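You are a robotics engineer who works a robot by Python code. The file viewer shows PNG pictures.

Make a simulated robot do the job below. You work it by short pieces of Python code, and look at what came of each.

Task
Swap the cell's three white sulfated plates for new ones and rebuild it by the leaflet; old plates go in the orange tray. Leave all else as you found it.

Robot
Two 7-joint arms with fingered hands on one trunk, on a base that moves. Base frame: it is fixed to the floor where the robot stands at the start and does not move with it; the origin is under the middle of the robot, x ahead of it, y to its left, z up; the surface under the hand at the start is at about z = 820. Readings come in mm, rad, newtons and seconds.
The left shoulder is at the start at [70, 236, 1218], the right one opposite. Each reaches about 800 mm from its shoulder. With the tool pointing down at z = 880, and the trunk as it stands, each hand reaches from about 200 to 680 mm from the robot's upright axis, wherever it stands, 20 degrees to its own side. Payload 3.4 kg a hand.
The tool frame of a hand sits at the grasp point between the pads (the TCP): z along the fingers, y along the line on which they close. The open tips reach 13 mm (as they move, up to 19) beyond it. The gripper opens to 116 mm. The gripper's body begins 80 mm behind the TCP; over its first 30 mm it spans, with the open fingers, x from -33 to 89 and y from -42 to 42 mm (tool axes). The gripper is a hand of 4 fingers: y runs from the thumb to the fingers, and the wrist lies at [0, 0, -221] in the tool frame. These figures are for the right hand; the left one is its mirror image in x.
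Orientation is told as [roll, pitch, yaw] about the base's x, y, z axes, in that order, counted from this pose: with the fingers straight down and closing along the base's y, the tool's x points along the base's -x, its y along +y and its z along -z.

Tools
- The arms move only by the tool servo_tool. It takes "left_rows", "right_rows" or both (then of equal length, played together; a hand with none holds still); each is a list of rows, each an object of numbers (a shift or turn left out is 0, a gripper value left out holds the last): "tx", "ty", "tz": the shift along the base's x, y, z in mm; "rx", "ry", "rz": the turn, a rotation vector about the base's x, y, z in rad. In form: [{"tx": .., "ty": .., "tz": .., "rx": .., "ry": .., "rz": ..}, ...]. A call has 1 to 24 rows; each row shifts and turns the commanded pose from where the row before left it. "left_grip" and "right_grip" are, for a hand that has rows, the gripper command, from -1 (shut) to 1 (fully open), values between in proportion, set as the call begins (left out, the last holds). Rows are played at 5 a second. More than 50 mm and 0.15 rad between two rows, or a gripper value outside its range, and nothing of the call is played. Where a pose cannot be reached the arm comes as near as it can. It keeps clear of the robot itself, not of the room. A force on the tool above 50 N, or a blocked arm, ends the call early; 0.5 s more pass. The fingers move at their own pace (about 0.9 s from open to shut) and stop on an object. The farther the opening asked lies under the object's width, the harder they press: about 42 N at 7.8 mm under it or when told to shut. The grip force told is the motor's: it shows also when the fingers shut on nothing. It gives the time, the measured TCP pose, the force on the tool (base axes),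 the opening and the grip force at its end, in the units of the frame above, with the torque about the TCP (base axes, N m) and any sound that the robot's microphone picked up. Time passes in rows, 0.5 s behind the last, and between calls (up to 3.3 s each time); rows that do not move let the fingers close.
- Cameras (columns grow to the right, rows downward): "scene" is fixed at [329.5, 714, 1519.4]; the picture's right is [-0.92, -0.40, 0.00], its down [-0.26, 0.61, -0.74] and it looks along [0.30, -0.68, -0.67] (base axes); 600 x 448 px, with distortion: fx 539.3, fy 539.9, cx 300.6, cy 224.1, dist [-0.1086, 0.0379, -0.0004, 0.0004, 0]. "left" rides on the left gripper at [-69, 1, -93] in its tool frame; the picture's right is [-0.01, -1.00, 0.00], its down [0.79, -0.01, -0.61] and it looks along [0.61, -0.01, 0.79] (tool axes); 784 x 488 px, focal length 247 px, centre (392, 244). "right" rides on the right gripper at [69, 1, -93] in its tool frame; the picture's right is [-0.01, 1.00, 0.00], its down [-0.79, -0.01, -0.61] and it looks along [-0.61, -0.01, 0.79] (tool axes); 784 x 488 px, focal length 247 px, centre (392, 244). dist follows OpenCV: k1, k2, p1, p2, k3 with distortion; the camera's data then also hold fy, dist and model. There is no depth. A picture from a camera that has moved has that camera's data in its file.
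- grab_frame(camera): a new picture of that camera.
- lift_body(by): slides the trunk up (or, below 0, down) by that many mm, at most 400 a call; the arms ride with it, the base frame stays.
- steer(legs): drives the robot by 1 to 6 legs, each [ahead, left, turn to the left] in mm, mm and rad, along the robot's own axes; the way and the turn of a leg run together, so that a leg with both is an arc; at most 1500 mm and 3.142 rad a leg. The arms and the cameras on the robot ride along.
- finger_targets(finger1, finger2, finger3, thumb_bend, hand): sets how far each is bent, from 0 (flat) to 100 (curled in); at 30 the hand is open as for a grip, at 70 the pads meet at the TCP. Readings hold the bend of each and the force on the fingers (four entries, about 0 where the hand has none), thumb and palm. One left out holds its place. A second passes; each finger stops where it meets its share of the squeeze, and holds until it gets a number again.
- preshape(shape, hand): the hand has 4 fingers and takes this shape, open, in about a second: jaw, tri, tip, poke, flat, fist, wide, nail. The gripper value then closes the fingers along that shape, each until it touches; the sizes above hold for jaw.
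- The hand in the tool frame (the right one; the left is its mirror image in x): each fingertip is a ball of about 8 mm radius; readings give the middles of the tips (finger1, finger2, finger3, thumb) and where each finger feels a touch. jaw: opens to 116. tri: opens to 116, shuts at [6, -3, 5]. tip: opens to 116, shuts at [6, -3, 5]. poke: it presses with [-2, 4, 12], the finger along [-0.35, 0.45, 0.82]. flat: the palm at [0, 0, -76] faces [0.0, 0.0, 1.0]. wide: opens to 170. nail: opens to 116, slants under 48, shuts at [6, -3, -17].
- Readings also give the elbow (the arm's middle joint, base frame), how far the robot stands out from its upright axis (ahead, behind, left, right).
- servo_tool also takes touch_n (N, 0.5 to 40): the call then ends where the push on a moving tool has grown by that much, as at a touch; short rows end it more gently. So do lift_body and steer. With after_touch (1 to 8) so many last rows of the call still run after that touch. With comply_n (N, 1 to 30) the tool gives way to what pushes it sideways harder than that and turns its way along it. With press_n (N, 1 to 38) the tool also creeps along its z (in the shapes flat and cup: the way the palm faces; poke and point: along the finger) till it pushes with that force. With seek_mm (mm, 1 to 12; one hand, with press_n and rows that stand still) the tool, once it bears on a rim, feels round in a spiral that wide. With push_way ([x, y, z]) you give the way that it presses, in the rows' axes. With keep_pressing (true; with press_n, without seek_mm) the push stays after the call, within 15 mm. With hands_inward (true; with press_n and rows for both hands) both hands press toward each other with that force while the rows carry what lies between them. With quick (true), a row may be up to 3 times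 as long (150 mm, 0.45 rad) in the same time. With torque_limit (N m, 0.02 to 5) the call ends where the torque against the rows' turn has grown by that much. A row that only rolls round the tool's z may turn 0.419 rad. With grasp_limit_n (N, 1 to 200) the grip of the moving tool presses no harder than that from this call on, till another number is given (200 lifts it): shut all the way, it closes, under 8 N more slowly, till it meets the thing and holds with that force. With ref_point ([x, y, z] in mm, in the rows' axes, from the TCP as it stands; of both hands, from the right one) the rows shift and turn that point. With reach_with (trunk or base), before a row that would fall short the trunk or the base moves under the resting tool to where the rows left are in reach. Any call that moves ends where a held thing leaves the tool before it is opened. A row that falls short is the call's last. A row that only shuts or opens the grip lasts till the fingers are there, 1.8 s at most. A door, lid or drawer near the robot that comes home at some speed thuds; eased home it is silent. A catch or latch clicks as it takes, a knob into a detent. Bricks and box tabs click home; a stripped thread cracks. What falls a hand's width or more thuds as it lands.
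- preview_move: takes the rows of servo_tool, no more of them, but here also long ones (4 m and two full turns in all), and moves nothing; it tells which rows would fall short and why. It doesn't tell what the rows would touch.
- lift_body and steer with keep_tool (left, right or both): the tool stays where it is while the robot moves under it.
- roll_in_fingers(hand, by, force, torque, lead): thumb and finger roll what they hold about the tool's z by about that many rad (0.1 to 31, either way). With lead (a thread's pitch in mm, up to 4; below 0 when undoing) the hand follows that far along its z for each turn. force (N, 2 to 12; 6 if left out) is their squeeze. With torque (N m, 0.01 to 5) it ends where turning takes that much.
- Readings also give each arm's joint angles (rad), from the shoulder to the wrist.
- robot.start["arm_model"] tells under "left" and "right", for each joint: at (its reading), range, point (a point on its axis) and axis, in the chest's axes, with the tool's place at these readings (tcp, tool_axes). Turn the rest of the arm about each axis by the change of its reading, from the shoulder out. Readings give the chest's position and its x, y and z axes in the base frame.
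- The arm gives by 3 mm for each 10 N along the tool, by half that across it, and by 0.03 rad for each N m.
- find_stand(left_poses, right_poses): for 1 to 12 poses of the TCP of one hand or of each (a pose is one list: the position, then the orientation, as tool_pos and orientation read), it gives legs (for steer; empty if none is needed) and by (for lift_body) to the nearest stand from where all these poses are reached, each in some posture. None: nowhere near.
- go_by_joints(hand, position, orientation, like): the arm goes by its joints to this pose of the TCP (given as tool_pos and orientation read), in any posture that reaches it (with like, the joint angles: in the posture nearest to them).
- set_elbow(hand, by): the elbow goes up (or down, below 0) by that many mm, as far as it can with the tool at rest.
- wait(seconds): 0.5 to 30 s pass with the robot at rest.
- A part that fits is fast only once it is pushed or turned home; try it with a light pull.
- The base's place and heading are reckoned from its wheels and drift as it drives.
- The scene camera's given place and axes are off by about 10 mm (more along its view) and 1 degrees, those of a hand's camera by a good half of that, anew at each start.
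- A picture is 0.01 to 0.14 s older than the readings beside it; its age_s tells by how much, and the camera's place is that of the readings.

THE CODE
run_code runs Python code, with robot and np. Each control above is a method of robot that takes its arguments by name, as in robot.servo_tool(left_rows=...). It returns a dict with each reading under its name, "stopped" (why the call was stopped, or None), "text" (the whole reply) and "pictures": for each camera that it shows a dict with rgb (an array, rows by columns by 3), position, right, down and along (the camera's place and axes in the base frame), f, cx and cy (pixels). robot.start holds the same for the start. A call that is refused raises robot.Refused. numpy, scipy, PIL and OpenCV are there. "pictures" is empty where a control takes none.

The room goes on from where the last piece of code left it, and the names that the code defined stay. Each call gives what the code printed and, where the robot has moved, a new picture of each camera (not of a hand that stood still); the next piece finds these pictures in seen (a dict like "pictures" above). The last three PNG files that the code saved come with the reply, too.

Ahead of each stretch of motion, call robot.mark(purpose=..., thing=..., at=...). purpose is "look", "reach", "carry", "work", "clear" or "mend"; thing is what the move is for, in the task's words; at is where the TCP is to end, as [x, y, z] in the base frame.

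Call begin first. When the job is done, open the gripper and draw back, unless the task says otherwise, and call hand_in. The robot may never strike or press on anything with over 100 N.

Request:
begin()

```text
The code runs in /workdir/runs/start0.
clock: 0.0
left_tool_pos: [395.8, 305.4, 1197.4]
left_orientation: [-0.002, 0.0, 0.0]
left_wrist_force: [0.5, -0.2, -0.9]
left_torque: [-0.01, -0.04, 0.01]
left_gripper_width: 116.0
left_grip_force: 0.0
left_shape: jaw
left_bend: [30.0, 30.0, 30.0, 30.0]
left_finger forces: [0.0, 0.0, 0.0, 0.0, 0.0, 0.1]
left_fingertips: [[-19.7, 65.5, 5.6], [18.5, 66.6, 4.8], [18.6, -66.4, 5.2], [-19.1, -66.6, 5.0]]
left_joint angles: [-0.168, 2.218, 0.515, 1.883, 2.265, -1.616, 2.128]
left_elbow: [122.1, 447.2, 1388.0]
right_tool_pos: [465.0, -21.4, 1135.4]
right_orientation: [-0.001, 0.004, 0.001]
right_wrist_force: [-0.5, -0.1, 0.7]
right_torque: [0.01, -0.02, -0.02]
right_gripper_width: 115.8
right_grip_force: 0.0
right_shape: jaw
right_bend: [30.0, 30.0, 30.0, 30.0]
right_finger forces: [0.0, 0.0, 0.0, 0.0, 0.0, 0.0]
right_fingertips: [[19.6, 66.5, 5.2], [-20.0, 65.4, 4.6], [-19.1, -65.8, 4.9], [18.8, -65.6, 5.1]]
right_joint angles: [1.567, 0.227, -1.126, 1.464, 1.515, -2.012, -0.346]
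right_elbow: [343.4, -272.8, 1228.8]
trunk travel left (down, up): [-725.0, 215.0]
robot x, y, heading: [-0.3, -0.0, -0.005]
stands out: [511.0, 263.0, 525.0, 343.0]
chest position: [2.6, 1.6, 1218.9]
chest axes: [[1.0, 0.0, -0.0026], [0.0, 1.0, -0.001], [0.0026, 0.001, 1.0]]
at 0 s; pictures: scene, right, left
```

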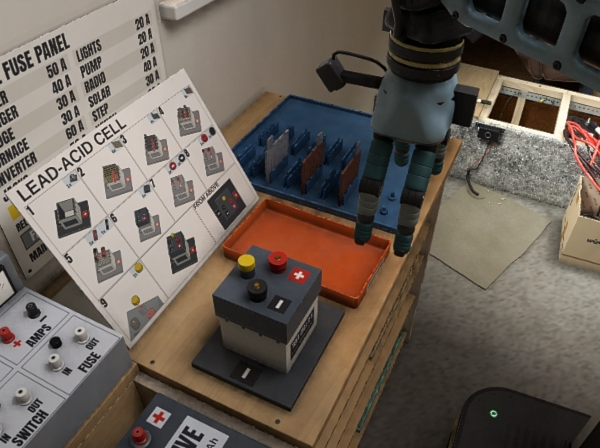

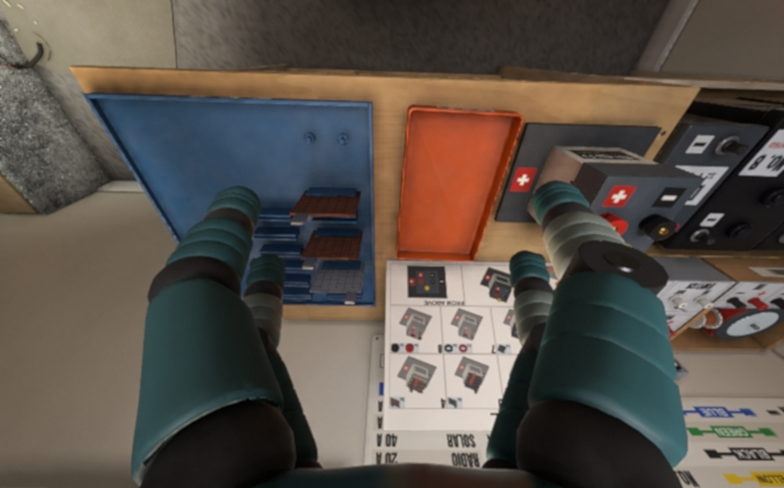

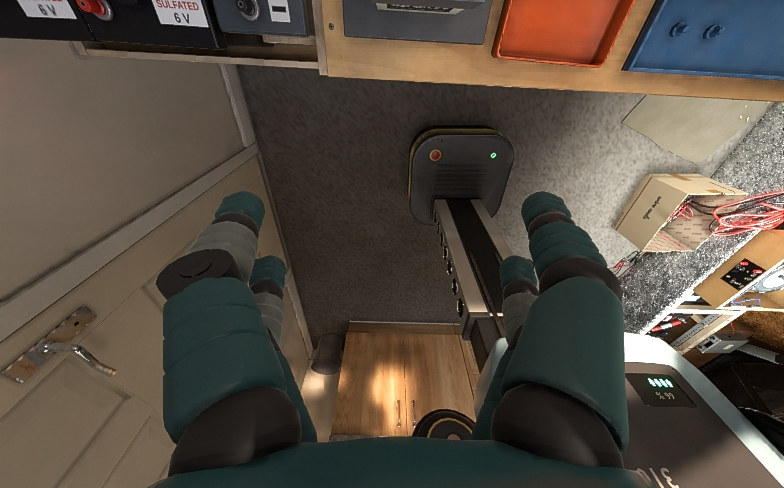

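```python
import numpy as np, cv2
from PIL import Image
S=robot.start
print(S.keys())
for k,p in S['pictures'].items():
    print(k,{a:(b if a!='rgb' else b.shape) for a,b in p.items()})
def crop(p,box,sc,name):
    im=Image.fromarray(p['rgb'] if isinstance(p,dict) else p).crop(box)
    im=im.resize((int(im.width*sc),int(im.height*sc)),Image.LANCZOS); im.save(name); return name
P=S['pictures']
crop(P['scene'],(0,50,280,360),4,'a.png')
crop(P['scene'],(170,80,470,430),3.5,'b.png')
crop(P['right'],(230,80,720,440),2.8,'c.png')
print(S['arm_model'])
```

```text
dict_keys(['stopped', 'text', 'clock', 'left_tool_pos', 'left_orientation', 'left_wrist_force', 'left_torque', 'left_gripper_width', 'left_grip_force', 'left_shape', 'left_bend', 'left_finger forces', 'left_fingertips', 'left_joint angles', 'left_elbow', 'right_tool_pos', 'right_orientation', 'right_wrist_force', 'right_torque', 'right_gripper_width', 'right_grip_force', 'right_shape', 'right_bend', 'right_finger forces', 'right_fingertips', 'right_joint angles', 'right_elbow', 'trunk travel left (down, up)', 'robot x, y, heading', 'stands out', 'chest position', 'chest axes', 'pictures', 'arm_model'])
scene {'position': array([ 329.5,  714. , 1519.4]), 'right': array([-0.9181, -0.3963,  0.    ]), 'down': array([-0.2645,  0.6126, -0.7448]), 'along': array([ 0.2952, -0.6838, -0.6672]), 'f': 539.3, 'cx': 300.6, 'cy': 224.1, 'fy': 539.9, 'dist': array([-0.1086,  0.0379, -0.0004,  0.0004,  0.    ]), 'model': 'radial', 'age_s': 0.078, 'rgb': (448, 600, 3)}
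right {'position': array([ 397.1,  -20.5, 1228.8]), 'right': array([ 0.0098,  1.    , -0.0016]), 'down': array([ 0.7948, -0.0067,  0.6068]), 'along': array([ 0.6068, -0.0073, -0.7948]), 'f': 246.8, 'cx': 392.0, 'cy': 244.0, 'age_s': 0.084, 'rgb': (488, 784, 3)}
left {'position': array([ 464.9,  306.8, 1290.8]), 'right': array([ 9.5e-03, -1.0e+00,  6.0e-04]), 'down': array([-0.7948, -0.0073,  0.6068]), 'along': array([-0.6068, -0.0063, -0.7948]), 'f': 246.8, 'cx': 392.0, 'cy': 244.0, 'age_s': 0.07, 'rgb': (488, 784, 3)}
{'left': {'at': [-0.16842, 2.21831, 0.51505, 1.88304, 2.26526, -1.61635, 2.12773], 'range': [[-1.15192, 2.96706], [-0.40143, 2.56563], [-2.56563, 2.56563], [0.03491, 2.51327], [-2.86234, 2.86234], [-2.00713, 2.00713], [-3.00197, 3.00197]], 'point': [[66.8, 167.9, 0.4], [66.8, 234.8, 0.5], [75.0, 300.2, 49.4], [120.5, 444.3, 170.4], [213.7, 412.1, 193.6], [388.7, 303.2, 203.6], [389.0, 303.2, 148.6]], 'axis': [[0.0, -1.0, -0.001], [0.9863, 0.0002, -0.165], [-0.0995, -0.797, -0.5958], [0.3713, 0.5258, -0.7653], [-0.8479, 0.5279, -0.0487], [-0.5284, -0.849, -0.0034], [-0.0045, -0.0012, 1.0]], 'slides': [False, False, False, False, False, False, False], 'tcp': [389.7, 303.4, -17.8], 'tool_axes': [[-1.0, -0.0003, -0.0045], [-0.0003, 1.0, 0.0012], [0.0045, 0.0012, -1.0]]}, 'right': {'at': [1.56748, 0.22724, -1.12556, 1.4652, 1.51529, -2.01167, -0.34627], 'range': [[-1.15192, 2.96706], [-0.40143, 2.56563], [-2.56563, 2.56563], [0.03491, 2.51327], [-2.86234, 2.86234], [-2.00713, 2.00713], [-3.00197, 3.00197]], 'point': [[66.8, -170.5, 0.1], [66.8, -237.4, 0.0], [146.8, -255.8, -0.1], [339.1, -273.8, 12.1], [395.9, -200.3, 52.5], [458.9, -24.8, 141.0], [459.2, -24.8, 86.0]], 'axis': [[0.0, -1.0, -0.001], [-0.0007, 0.001, -1.0], [0.9743, -0.2252, -0.0009], [-0.0964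, -0.4206, 0.9021], [0.3052, 0.8502, 0.4289], [0.9406, -0.3395, 0.0037], [0.0042, 0.001, -1.0]], 'slides': [False, False, False, False, False, False, False], 'tcp': [459.9, -24.6, -80.4], 'tool_axes': [[-1.0, 0.0, -0.0042], [0.0, 1.0, 0.001], [0.0042, 0.001, -1.0]]}}
at 0 s; pictures: a.png, b.png, c.png
```

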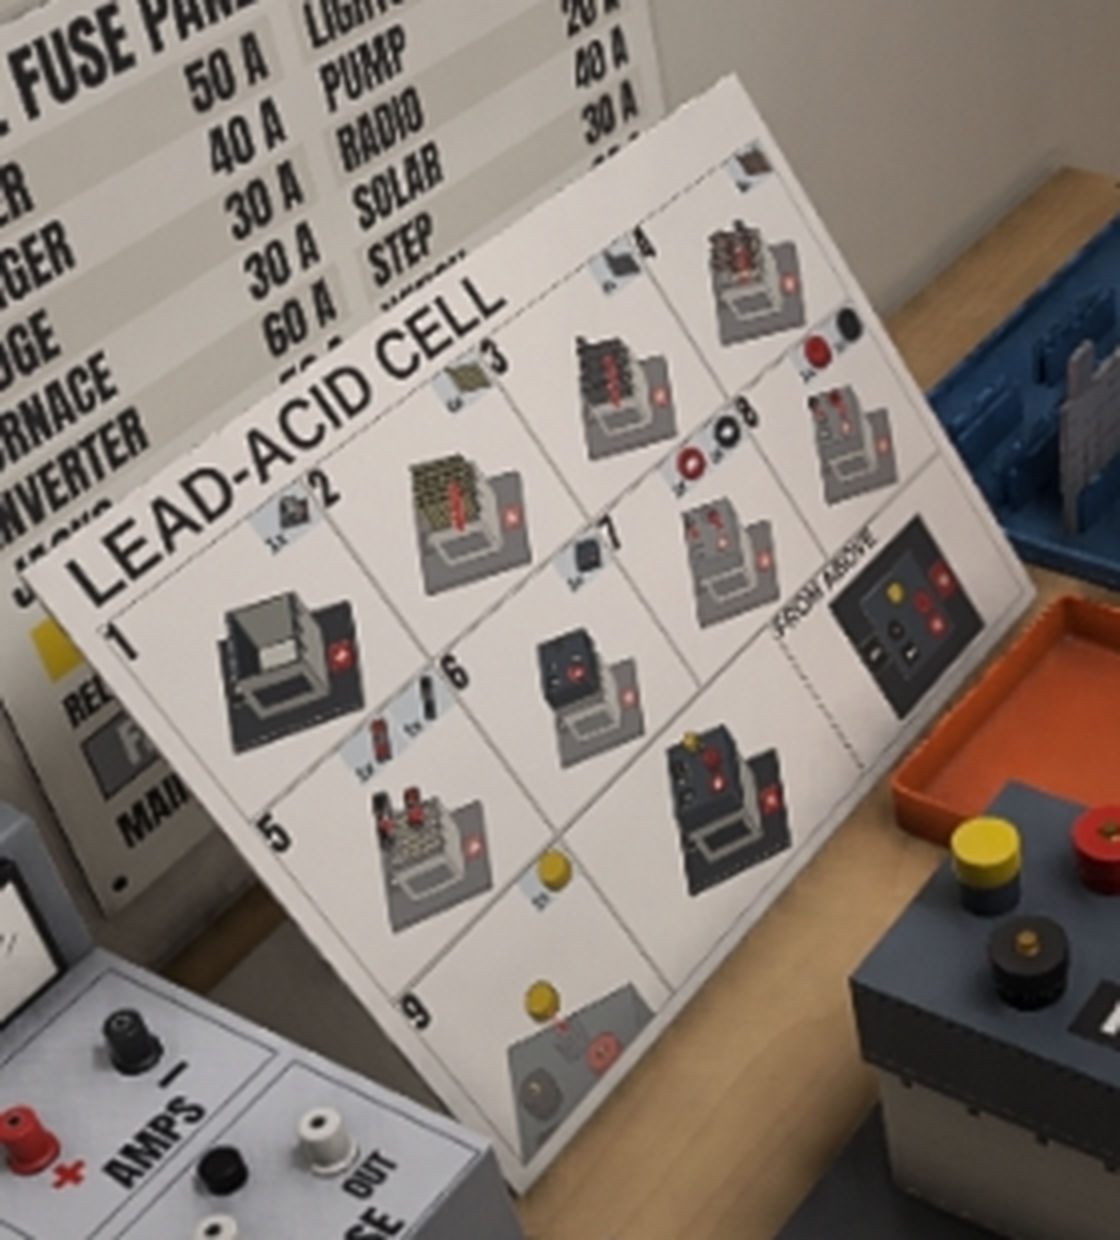

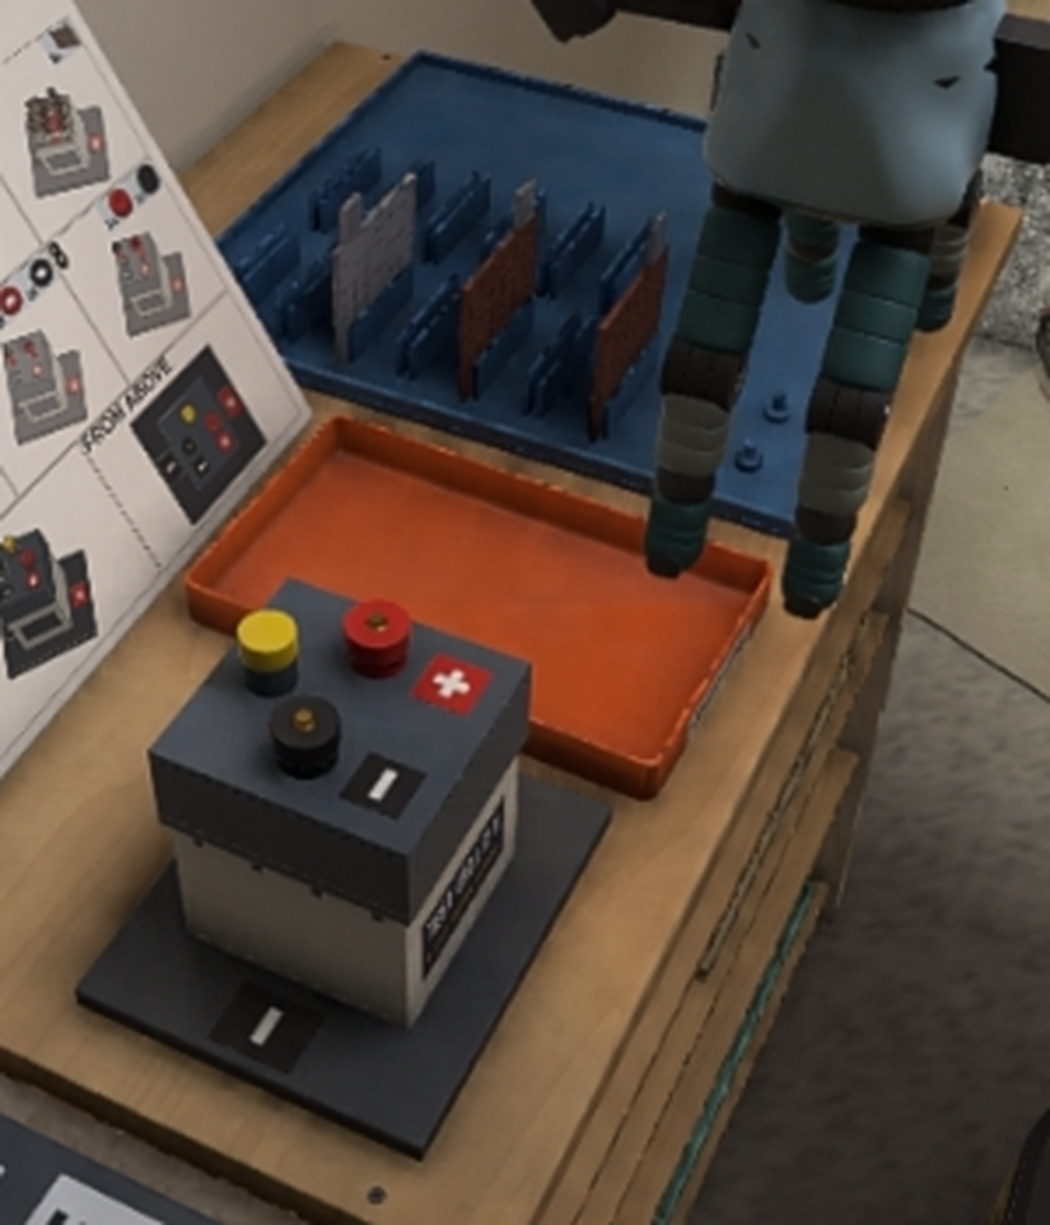

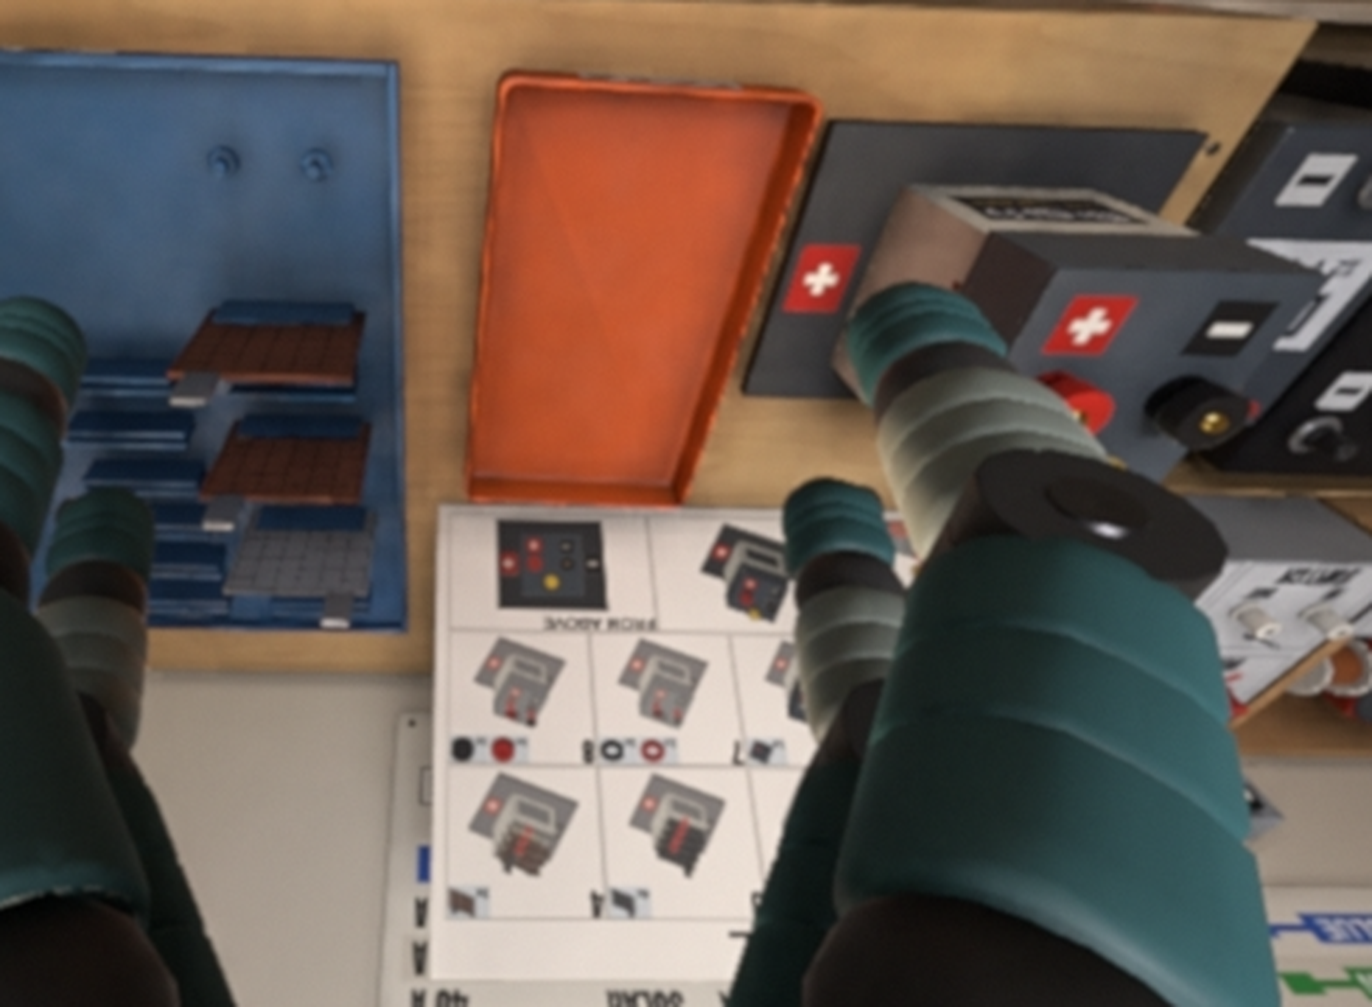

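```python
from scipy.spatial.transform import Rotation as Rot
from scipy.optimize import least_squares
def camR(p): 
    R=np.array([p['right'],p['down'],p['along']],float)
    U,_,Vt=np.linalg.svd(R); return U@Vt
def ray(p,u,v):
    if 'dist' in p and p.get('dist') is not None:
        K=np.array([[p['f'],0,p['cx']],[0,p.get('fy',p['f']),p['cy']],[0,0,1]])
        x,y=cv2.undistortPoints(np.array([[[u,v]]],float),K,np.array(p['dist']))[0,0]
    else: x,y=(u-p['cx'])/p['f'],(v-p['cy'])/p['f']
    d=camR(p).T@np.array([x,y,1.]); return np.array(p['position'],float),d/np.linalg.norm(d)
def proj(p,X):
    X=np.atleast_2d(np.array(X,float)); c=(X-p['position'])@camR(p).T
    x,y=c[:,0]/c[:,2],c[:,1]/c[:,2]
    if 'dist' in p and p.get('dist') is not None:
        k1,k2,p1,p2,k3=p['dist']; r2=x*x+y*y; f=1+k1*r2+k2*r2*r2+k3*r2**3
        x,y=x*f+2*p1*x*y+p2*(r2+2*x*x), y*f+p1*(r2+2*y*y)+2*p2*x*y
    return np.stack([p['cx']+p['f']*x,p['cy']+p.get('fy',p['f'])*y],1)
def onz(p,u,v,z):
    o,d=ray(p,u,v); return o+d*(z-o[2])/d[2]
def tri(*obs):
    A=np.zeros((3,3));b=np.zeros(3);rs=[]
    for p,u,v in obs:
        o,d=ray(p,u,v);M=np.eye(3)-np.outer(d,d);A+=M;b+=M@o;rs.append((o,M))
    X=np.linalg.solve(A,b); return X.round(1),[round(float(np.linalg.norm(M@(X-o))),1) for o,M in rs]
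np.set_printoptions(suppress=True,precision=2,linewidth=160)
sc,rc,lc=P['scene'],P['right'],P['left']
fb=lambda x,y:(170+x/3.5-.5,80+y/3.5-.5)
fc=lambda x,y:(230+x/2.8-.5,80+y/2.8-.5)
pairs={'blackpost':((303,716),(1212,422)),'plus_lid':((452,684),(1091,325)),'minus_lid':((383,785),(1229,328)),
'peg1':((748,446),(318,167)),'peg2':((780,396),(222,165)),'basecorner_fl':((422,1150),(1205,132)),'basecorner_fr':((612,808),(828,121)),
'lid_fr':((530,662),(1058,268)),'lid_fl':((410,850),(1325,275)),'screw':((377,1194),(1214,149)),'tab1':((660,215),(190,402)),'tab2':((526,184),(217,527)),'tab3':((350,196),(335,624))}
for k,(a,b) in pairs.items(): print(k,tri((sc,*fb(*a)),(rc,*fc(*b))))
for k,a in {'otr1':(190,575),'otr2':(335,420),'otr3':(770,565),'otr4':(655,770)}.items(): print(k,onz(sc,*fb(*a),840))
for k,a in {'b1':(420,55),'tabfarleft':(335,42),'tabfarright':(1020,208)}.items(): print(k,onz(sc,*fb(*a),820))
# rectified leaflet
src=np.array([[20,565],[733,73],[1035,595],[522,1195]],np.float32)/4+np.array([0,50],np.float32)-.5
H=cv2.getPerspectiveTransform(src,np.array([[0,0],[1500,0],[1500,1150],[0,1150]],np.float32))
Image.fromarray(cv2.warpPerspective(sc['rgb'],H,(1500,1150),flags=cv2.INTER_CUBIC)).save('a.png')
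crop(lc,(300,0,784,120),3,'b.png')
crop(sc,(230,100,420,240),7,'c.png')
```

```text
blackpost (array([569.2, 300.5, 985.2]), [3.3, 3.3])
plus_lid (array([532.8, 244.7, 964.1]), [2.5, 2.5])
minus_lid (array([535.3, 303.2, 964.5]), [3.2, 3.2])
peg1 (array([499.4, -96.2, 836.6]), [2.6, 2.6])
peg2 (array([ 496.7, -147.8,  836.3]), [1.4, 1.4])
basecorner_fl (array([488.6, 371.4, 836.6]), [4.8, 4.8])
basecorner_fr (array([481.3, 174.4, 831.7]), [3.7, 3.7])
lid_fr (array([508.9, 219.6, 962.4]), [2.9, 2.9])
lid_fl (array([512.9, 326.7, 964. ]), [3.6, 3.6])
screw (array([499.3, 391.3, 827.1]), [4.8, 4.8])
tab1 (array([ 582.2, -155.6,  935.1]), [0.8, 0.8])
tab2 (array([ 666.1, -160.2,  933.8]), [2.7, 2.7])
tab3 (array([ 749.6, -101.4,  937.7]), [1.4, 1.4])
otr1 [737.08 122.3  840.  ]
otr2 [723.8  -21.66 840.  ]
otr3 [462.47  -4.41 840.  ]
otr4 [472.51 151.11 840.  ]
b1 [ 870.44 -464.18  820.  ]
tabfarleft [ 939.39 -457.39  820.  ]
tabfarright [ 407.63 -434.84  820.  ]
at 0 s; pictures: a.png, b.png, c.png
```

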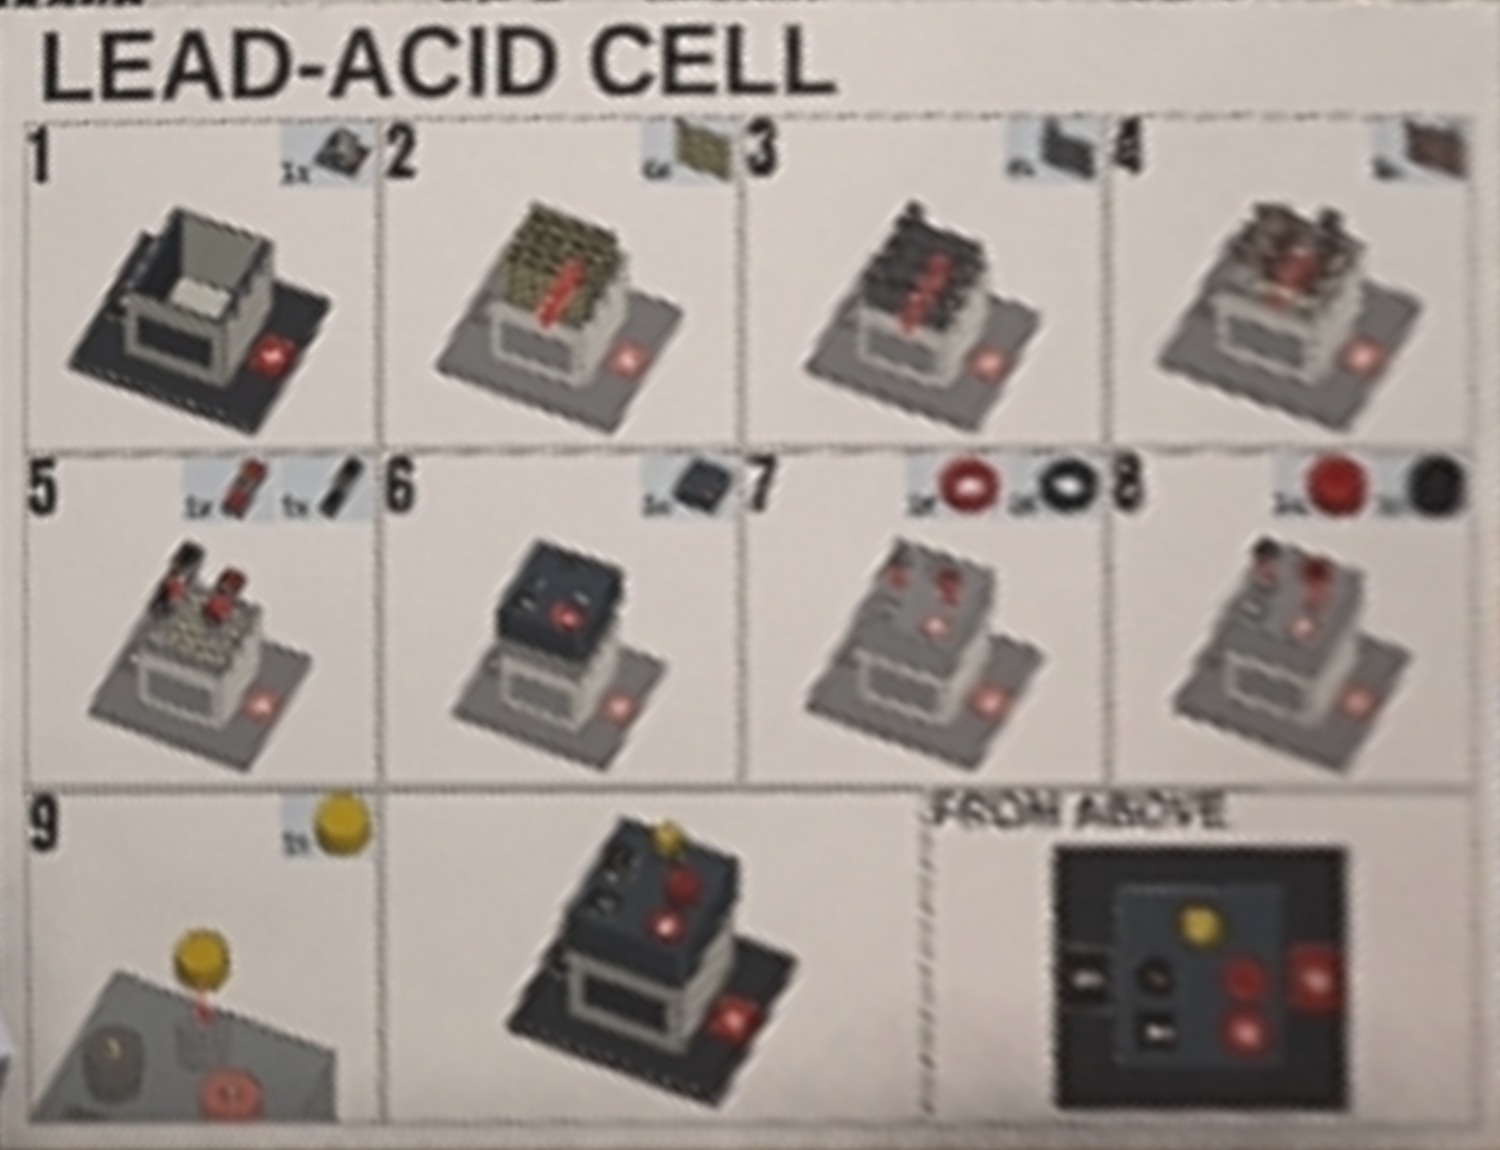

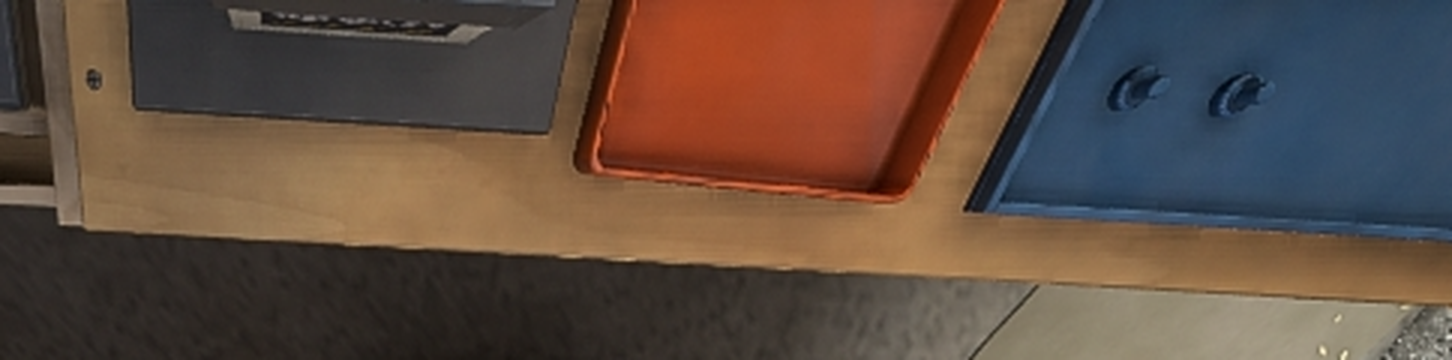

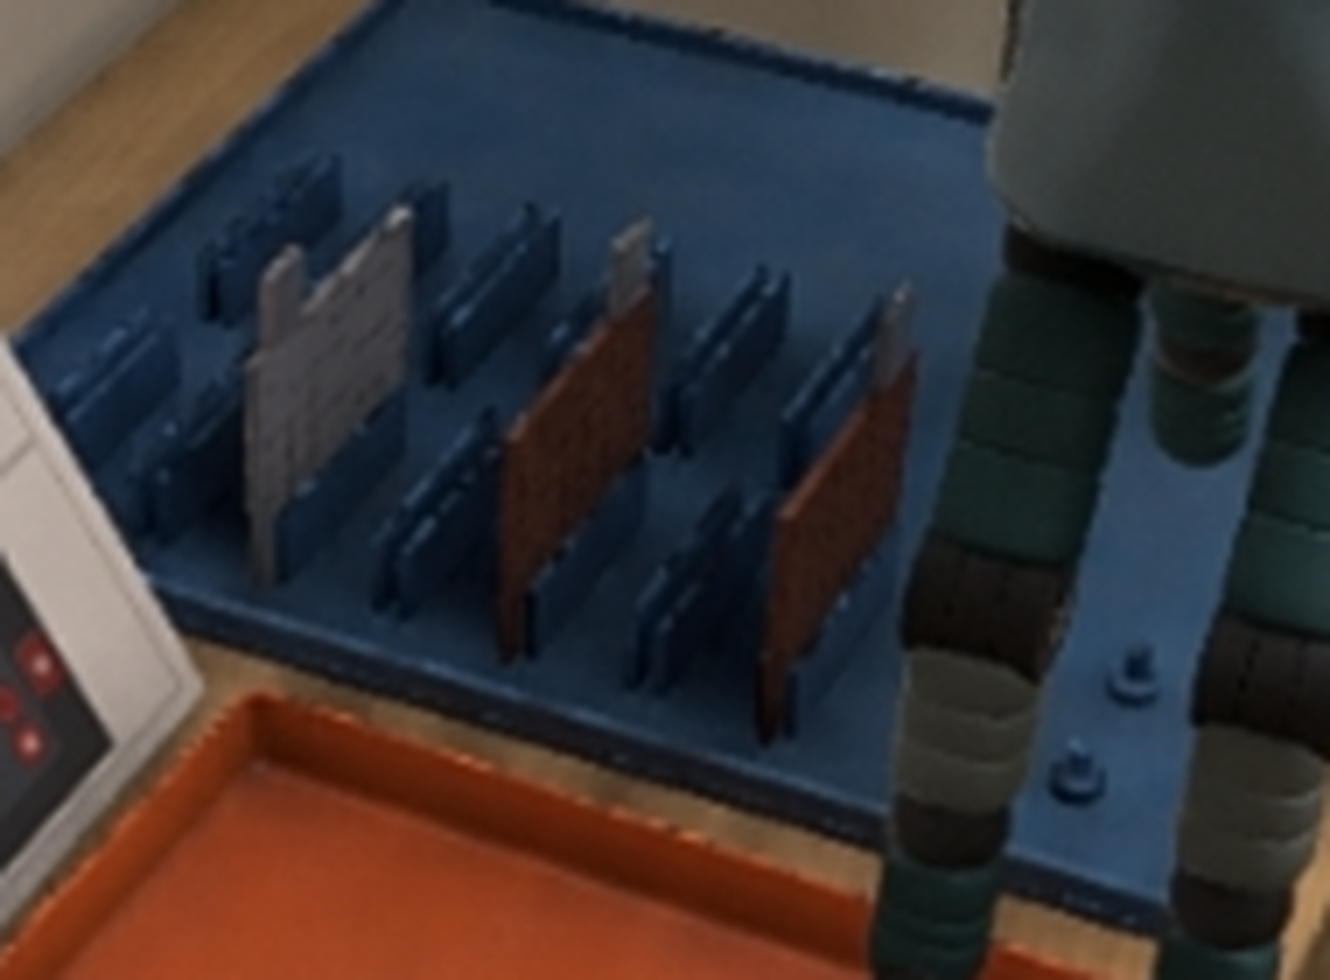

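```python
def ortho(p,z,xr,yr,s,grid=50):
    xs=np.arange(xr[1],xr[0],-1/s); ys=np.arange(yr[1],yr[0],-1/s)
    X,Y=np.meshgrid(xs,ys,indexing='ij')
    Pt=np.stack([X.ravel(),Y.ravel(),np.full(X.size,z)],1)
    uv=proj(p,Pt); dep=(Pt-p['position'])@camR(p)[2]; uv[dep<5]=-9
    uv=uv.reshape(*X.shape,2).astype(np.float32)
    im=cv2.remap(p['rgb'],uv[...,0],uv[...,1],cv2.INTER_CUBIC).copy()
    if grid:
        ov=im.copy()
        for x in np.arange(np.ceil(xr[0]/grid)*grid,xr[1],grid):
            r=int(round((xr[1]-x)*s)); cv2.line(ov,(0,r),(im.shape[1],r),(0,255,0),1); cv2.putText(im,str(int(x)),(2,r-2),0,.45,(255,255,0),1); cv2.putText(ov,str(int(x)),(2,r-2),0,.45,(255,255,0),1)
        for y in np.arange(np.ceil(yr[0]/grid)*grid,yr[1],grid):
            c=int(round((yr[1]-y)*s)); cv2.line(ov,(c,0),(c,im.shape[0]),(0,255,0),1); cv2.putText(im,str(int(y)),(c+2,12),0,.45,(255,255,0),1); cv2.putText(ov,str(int(y)),(c+2,12),0,.45,(255,255,0),1)
        im=cv2.addWeighted(im,.7,ov,.3,0)
    return im
def sv(im,n): Image.fromarray(im).save(n)
sv(ortho(rc,825,(380,950),(-520,450),1.4),'a.png')
sv(ortho(sc,825,(380,950),(-520,450),1.4),'b.png')
sv(ortho(lc,0,(-600,600),(-1300,1300),.55,200),'c.png')
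poses=[[570,302,980,0,0,0],[570,245,1080,0,0,0],[620,302,930,0,0,0],[750,-101,930,0,0,0],[750,-101,1020,0,0,0],[582,-156,930,0,0,0],[520,-330,850,0,0,0],[498,-96,835,0,0,0],[600,60,880,0,0,0]]
print(robot.find_stand(left_poses=poses))
for uv in [(470,128),(412,150),(512,150)]:
    for z in (0,150,250): print(uv,z,onz(lc,*uv,z))
print(tri((lc,493,155),(sc,494,413)))
```

```text
{'stopped': None, 'text': 'legs: [[150.0, -150.0, 0.0], [0.0, 0.0, -0.524]]\nby: 0.0', 'legs': [[150.0, -150.0, 0.0], [0.0, 0.0, -0.524]], 'by': 0.0, 'pictures': {}}
(470, 128) 0 [189.73 -74.39   0.  ]
(470, 128) 150 [221.7  -30.09 150.  ]
(470, 128) 250 [243.02  -0.56 250.  ]
(412, 150) 0 [ 83.29 200.42   0.  ]
(412, 150) 150 [127.63 212.79 150.  ]
(412, 150) 250 [157.2  221.03 250.  ]
(512, 150) 0 [  88.07 -309.5    -0.  ]
(512, 150) 150 [ 131.86 -237.88  150.  ]
(512, 150) 250 [ 161.06 -190.14  250.  ]
(array([ 140.4, -117.7,  246. ]), [1.8, 1.8])
at 0 s; pictures: scene, a.png, b.png, c.png
```

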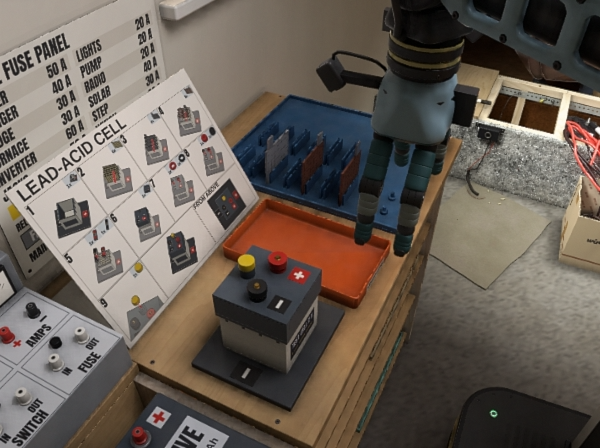

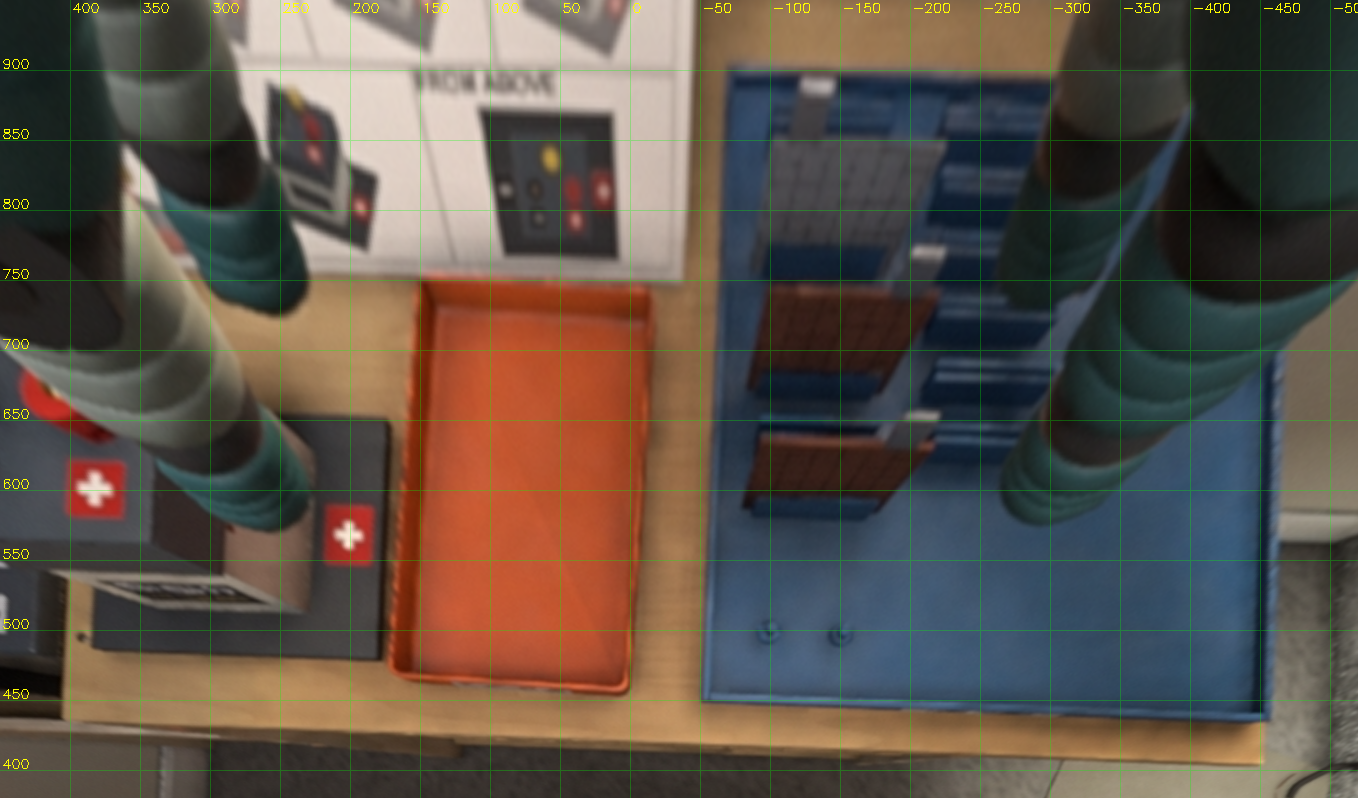

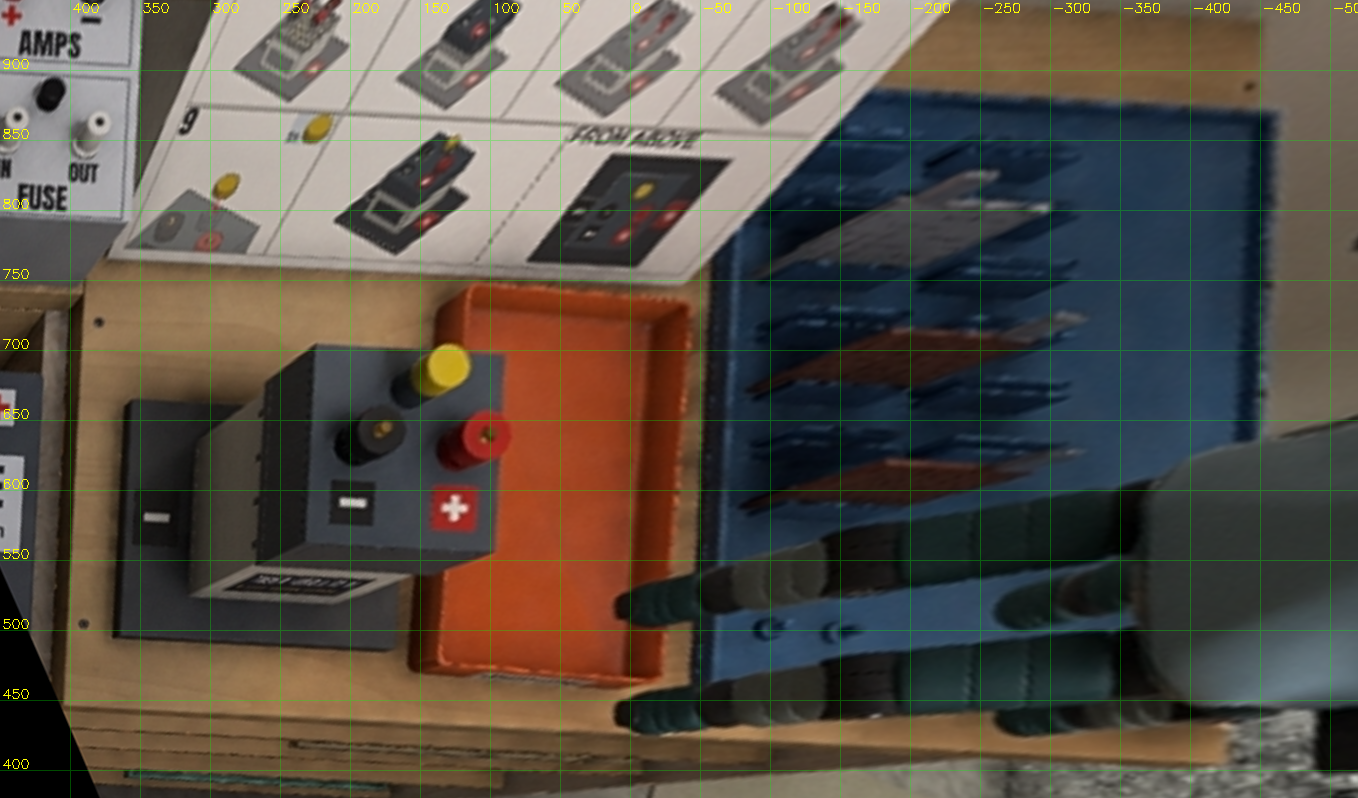

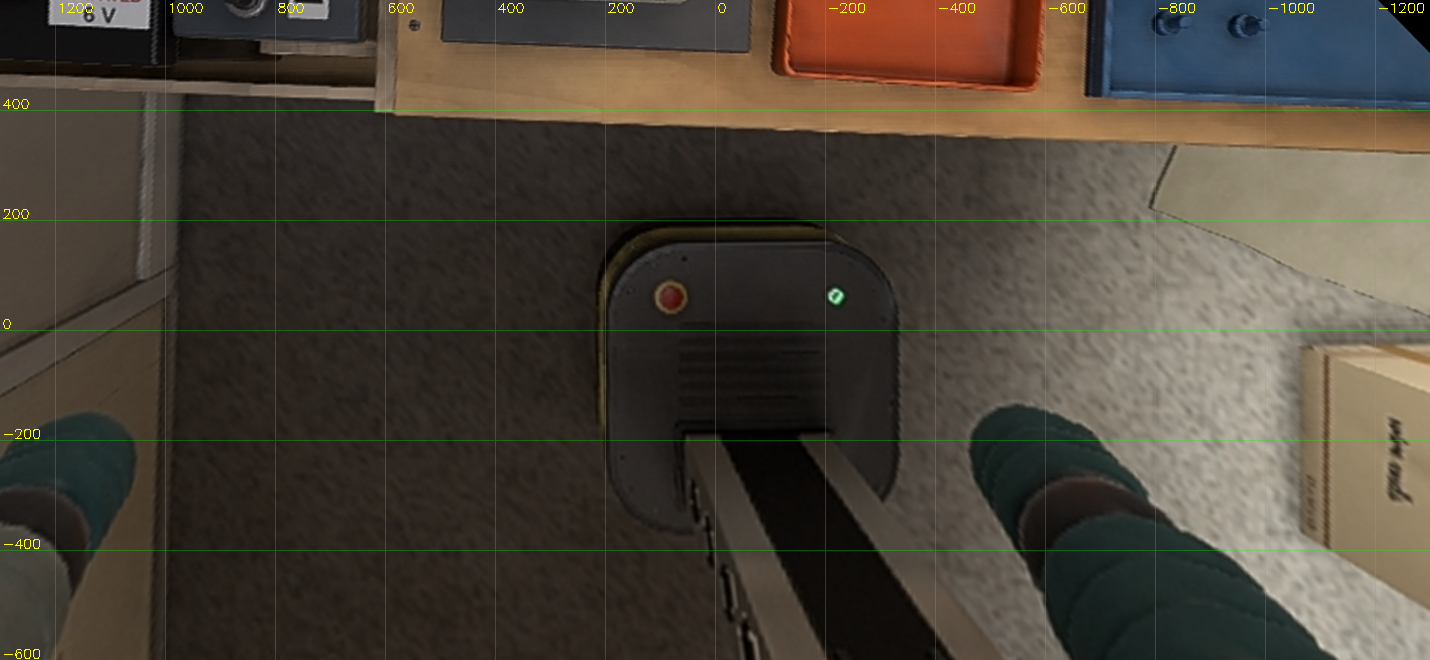

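```python
AM=S['arm_model']
R0=np.diag([-1.,1,-1])
def Rtool(o): return Rot.from_euler('xyz',o).as_matrix()@R0
def fk(h,q,pts=False):
    m=AM[h]; R=np.eye(3); t=np.zeros(3); PP=[]
    for i in range(7):
        a=np.array(m['axis'][i]);a/=np.linalg.norm(a);p=np.array(m['point'][i])
        PP.append(R@p+t)
        Ri=Rot.from_rotvec(a*(q[i]-m['at'][i])).as_matrix()
        t=t+R@(p-Ri@p); R=R@Ri
    out=(R@np.array(m['tcp'])+t, R@np.array(m['tool_axes']).T)
    return out+(PP,) if pts else out
def ik(h,pos,Rt,q0,stand):
    bx,by,bh,cz=stand; Rb=Rot.from_euler('z',bh).as_matrix()
    pc=Rb.T@(np.array(pos,float)-[bx,by,cz]); Rc=Rb.T@Rt
    rg=np.array(AM[h]['range']); mid=rg.mean(1); hw=(rg[:,1]-rg[:,0])/2
    def f(q):
        p,R=fk(h,q); return np.r_[(p-pc),300*Rot.from_matrix(R@Rc.T).as_rotvec(),1.5*((q-mid)/hw)**4]
    r=least_squares(f,np.clip(q0,rg[:,0]+1e-3,rg[:,1]-1e-3),bounds=(rg[:,0],rg[:,1]),max_nfev=60)
    return r.x,np.linalg.norm(r.fun[:6]),np.minimum(r.x-rg[:,0],rg[:,1]-r.x)
tp=[[570,302,980],[570,245,1080],[620,302,930],[750,-101,930],[750,-101,1020],[582,-156,930],[520,-330,940],[520,-260,850],[498,-96,835],[600,60,880]]
for stand in [(100,-100,-0.45,1219),(90,-60,-0.6,1219),(130,-180,0,1219)]:
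  for yaw in (0,-1.57):
    print(stand,yaw); q=np.array(AM['left']['at'])
    for p in tp:
        q,e,mg=ik('left',p,Rtool([0,0,yaw]),q,stand); print('  ',p,q,round(e,1),round(mg.min(),2))
```

```text
(100, -100, -0.45, 1219) 0
   [570, 302, 980] [-0.86  0.95  1.15  1.92  1.25 -1.87  1.79] 0.0 0.14
   [570, 245, 1080] [-1.03  1.16  1.46  2.01  1.54 -2.01  2.06] 0.0 0.0
   [620, 302, 930] [-0.7   1.06  0.86  1.7   1.2  -1.71  1.76] 0.0 0.3
   [750, -101, 930] [ 1.43  0.66 -1.56  1.07  1.51 -1.45  2.44] 0.0 0.55
   [750, -101, 1020] [ 1.71  0.67 -1.76  1.1   1.72 -1.54  2.45] 0.0 0.47
   [582, -156, 930] [ 1.07  0.72 -1.18  1.8   1.22 -1.7   3.  ] 0.0 0.0
   [520, -330, 940] [ 0.95 -0.02 -0.92  1.33  0.76 -1.93  3.  ] 0.0 0.0
   [520, -260, 850] [ 0.52  0.04 -0.68  1.55  0.37 -1.92  2.76] 0.0 0.09
   [498, -96, 835] [ 0.18  0.58 -0.57  2.1   0.62 -1.86  2.8 ] 0.0 0.14
   [600, 60, 880] [ 0.21  1.31 -0.47  2.01  1.23 -1.46  2.57] 0.0 0.43
(100, -100, -0.45, 1219) -1.57
   [570, 302, 980] [-0.86  0.95  1.15  1.92  1.25 -1.87  0.22] 0.0 0.14
   [570, 245, 1080] [-1.03  1.16  1.46  2.01  1.54 -2.01  0.49] 0.0 0.0
   [620, 302, 930] [-0.7   1.07  0.86  1.7   1.2  -1.71  0.19] 0.0 0.3
   [750, -101, 930] [ 1.46  0.65 -1.61  1.07  1.55 -1.44  0.87] 0.0 0.57
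   [750, -101, 1020] [ 1.7   0.67 -1.73  1.1   1.7  -1.55  0.88] 0.0 0.46
   [582, -156, 930] [ 1.5   0.76 -1.7   1.8   1.48 -1.41  1.49] 0.0 0.59
   [520, -330, 940] [ 1.53  0.14 -1.71  1.33  1.57 -1.42  1.65] 0.0 0.54
   [520, -260, 850] [ 1.28  0.37 -1.67  1.55  1.3  -1.36  1.67] 0.0 0.64
   [498, -96, 835] [ 1.06  0.95 -1.58  2.1   1.1  -1.36  1.65] 0.0 0.41
   [600, 60, 880] [ 0.92  1.43 -1.27  2.01  1.35 -1.3   1.05] 0.0 0.5
(90, -60, -0.6, 1219) 0
   [570, 302, 980] [-0.94  0.77  1.28  2.01  1.24 -1.91  1.82] 0.0 0.09
   [570, 245, 1080] [-1.15  0.99  1.6   2.1   1.56 -2.01  2.12] 3.6 0.0
   [620, 302, 930] [-0.8   0.88  1.05  1.8   1.14 -1.78  1.78] 0.0 0.23
   [750, -101, 930] [ 1.29  0.79 -1.32  1.15  1.37 -1.53  2.5 ] 0.0 0.47
   [750, -101, 1020] [ 1.71  0.82 -1.74  1.18  1.69 -1.55  2.52] 0.0 0.46
   [582, -156, 930] [ 2.16  0.54 -2.57  1.81  2.03 -0.88  3.  ] 2.1 0.0
   [520, -330, 940] [ 2.04 -0.07 -2.49  1.31  2.45 -0.94  3.  ] 0.0 0.0
   [520, -260, 850] [ 1.9   0.08 -2.57  1.46  2.29 -0.75  3.  ] 18.2 0.0
   [498, -96, 835] [ 1.92  0.74 -2.57  1.93  1.78 -0.77  3.  ] 56.2 0.0
   [600, 60, 880] [ 0.19  1.56 -0.58  2.07  1.37 -1.24  2.71] 0.0 0.3
(90, -60, -0.6, 1219) -1.57
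   [570, 302, 980] [-0.94  0.77  1.29  2.01  1.24 -1.91  0.25] 0.0 0.09
   [570, 245, 1080] [-1.15  0.99  1.6   2.1   1.56 -2.01  0.55] 3.6 0.0
   [620, 302, 930] [-0.8   0.88  1.05  1.8   1.14 -1.78  0.21] 0.0 0.23
   [750, -101, 930] [-1.15  2.57  0.5   1.19  2.31 -1.02  0.8 ] 5.1 0.0
   [750, -101, 1020] [-1.08  2.46  0.76  1.18  2.12 -1.3   0.86] 0.0 0.07
   [582, -156, 930] [-1.09  2.48  0.74  1.82  1.86 -1.01  1.51] 0.0 0.06
   [520, -330, 940] [-1.15  2.57  0.99  1.85  1.82 -0.98  1.73] 103.3 0.0
   [520, -260, 850] [-1.15  2.57  0.74  1.93  1.72 -0.77  1.76] 88.7 0.0
   [498, -96, 835] [-1.15  2.52  0.49  2.11  1.46 -0.7   1.95] 0.0 0.0
   [600, 60, 880] [-0.47  1.74 -0.01  2.07  1.47 -1.08  1.16] 0.0 0.44
(130, -180, 0, 1219) 0
   [570, 302, 980] [-0.58  1.97  0.23  1.58  1.93 -1.21  1.67] 0.0 0.58
   [570, 245, 1080] [-0.38  2.04  0.32  1.69  1.99 -1.43  1.82] 0.0 0.53
   [620, 302, 930] [-0.98  2.19  0.36  1.3   2.16 -1.04  1.54] 0.0 0.17
   [750, -101, 930] [-1.15  2.57  0.89  1.59  1.92 -0.93  2.4 ] 128.6 0.0
   [750, -101, 1020] [-1.15  2.57  1.08  1.51  1.93 -1.16  2.38] 107.5 0.0
   [582, -156, 930] [-1.15  2.57  0.98  1.97  1.77 -0.98  2.82] 83.3 0.0
   [520, -330, 940] [-1.15  2.57  1.12  2.14  1.77 -0.88  3.  ] 198.3 0.0
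   [520, -260, 850] [-1.15  2.57  0.89  2.16  1.64 -0.75  3.  ] 177.3 0.0
   [498, -96, 835] [-1.15  2.57  0.68  2.15  1.53 -0.75  3.  ] 66.2 0.0
   [600, 60, 880] [-1.15  2.48  0.61  1.72  1.88 -0.87  2.36] 0.0 0.0
(130, -180, 0, 1219) -1.57
   [570, 302, 980] [-0.58  1.97  0.23  1.58  1.92 -1.21  0.1 ] 0.0 0.58
   [570, 245, 1080] [-0.39  2.03  0.33  1.69  1.99 -1.44  0.25] 0.0 0.53
   [620, 302, 930] [-0.98  2.19  0.36  1.3   2.16 -1.04 -0.03] 0.0 0.17
   [750, -101, 930] [-1.15  2.57  0.89  1.59  1.92 -0.93  0.83] 128.6 0.0
   [750, -101, 1020] [-1.15  2.57  1.08  1.51  1.93 -1.16  0.81] 107.5 0.0
   [582, -156, 930] [-1.15  2.57  0.98  1.97  1.77 -0.98  1.25] 83.3 0.0
   [520, -330, 940] [-1.15  2.57  1.13  2.17  1.72 -0.88  1.51] 198.0 0.0
   [520, -260, 850] [-1.15  2.57  0.9   2.18  1.59 -0.75  1.5 ] 177.1 0.0
   [498, -96, 835] [-1.15  2.57  0.68  2.16  1.51 -0.75  1.46] 66.2 0.0
   [600, 60, 880] [-1.15  2.48  0.61  1.72  1.88 -0.87  0.79] 0.0 0.0
at 0 s; pictures: none, as the robot has not moved
```

```python
LOG=[]
def keep(r,tag=''):
    global last
    last=r; LOG.append((tag,r)); return r
def brief(r,h='left'):
    print('stop:',r['stopped'],'| pos',r[h+'_tool_pos'],'ori',r[h+'_orientation'],'F',r[h+'_wrist_force'],'T',r[h+'_torque'],'w',r[h+'_gripper_width'],'gf',r[h+'_grip_force'])
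    for l in r['text'].split('\n'):
        if not l.startswith(('left_','right_','clock','trunk','robot x','stands out','chest')): print('   >',l)
keep(S,'start')
robot.mark(purpose='reach',thing='the cell (stand from which the left hand reaches cell and trays)',at=[576,21,1197])
r=keep(robot.steer(legs=[[121.7,-111.2,-0.35]]),'drive')
print(r['text'])
```

```text
clock: 2.4
left_tool_pos: [575.2, 24.6, 1198.0]
left_orientation: [-0.002, 0.0, -0.344]
left_wrist_force: [-0.6, -0.2, 0.1]
left_torque: [0.01, 0.0, -0.01]
left_gripper_width: 116.0
left_grip_force: 0.1
left_shape: jaw
left_bend: [30.0, 30.0, 30.0, 30.0]
left_finger forces: [0.0, 0.0, 0.0, 0.1, 0.1, 0.1]
left_fingertips: [[-19.7, 65.5, 5.6], [18.5, 66.6, 4.8], [18.6, -66.4, 5.2], [-19.1, -66.6, 5.0]]
left_joint angles: [-0.169, 2.218, 0.515, 1.881, 2.267, -1.616, 2.128]
left_elbow: [368.7, 248.0, 1387.8]
right_tool_pos: [531.2, -306.5, 1135.2]
right_orientation: [-0.002, 0.001, -0.345]
right_wrist_force: [-0.5, 0.1, 0.0]
right_torque: [-0.01, -0.02, 0.0]
right_gripper_width: 115.8
right_grip_force: 0.0
right_shape: jaw
right_bend: [30.0, 30.0, 30.0, 30.0]
right_finger forces: [0.0, 0.1, 0.0, 0.1, 0.0, 0.1]
right_fingertips: [[19.6, 66.5, 5.2], [-20.0, 65.4, 4.6], [-19.1, -65.8, 4.9], [18.8, -65.6, 5.1]]
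right_joint angles: [1.567, 0.227, -1.126, 1.463, 1.515, -2.012, -0.347]
right_elbow: [328.8, -502.4, 1230.6]
trunk travel left (down, up): [-725.0, 215.0]
robot x, y, heading: [96.8, -126.8, -0.345]
stands out: [511.0, 263.0, 525.0, 342.0]
chest position: [102.6, -129.0, 1218.0]
chest axes: [[0.9413, -0.3375, -0.0024], [0.3375, 0.9413, -0.0014], [0.0027, 0.0005, 1.0]]
at 2 s; pictures: scene, right, left
```

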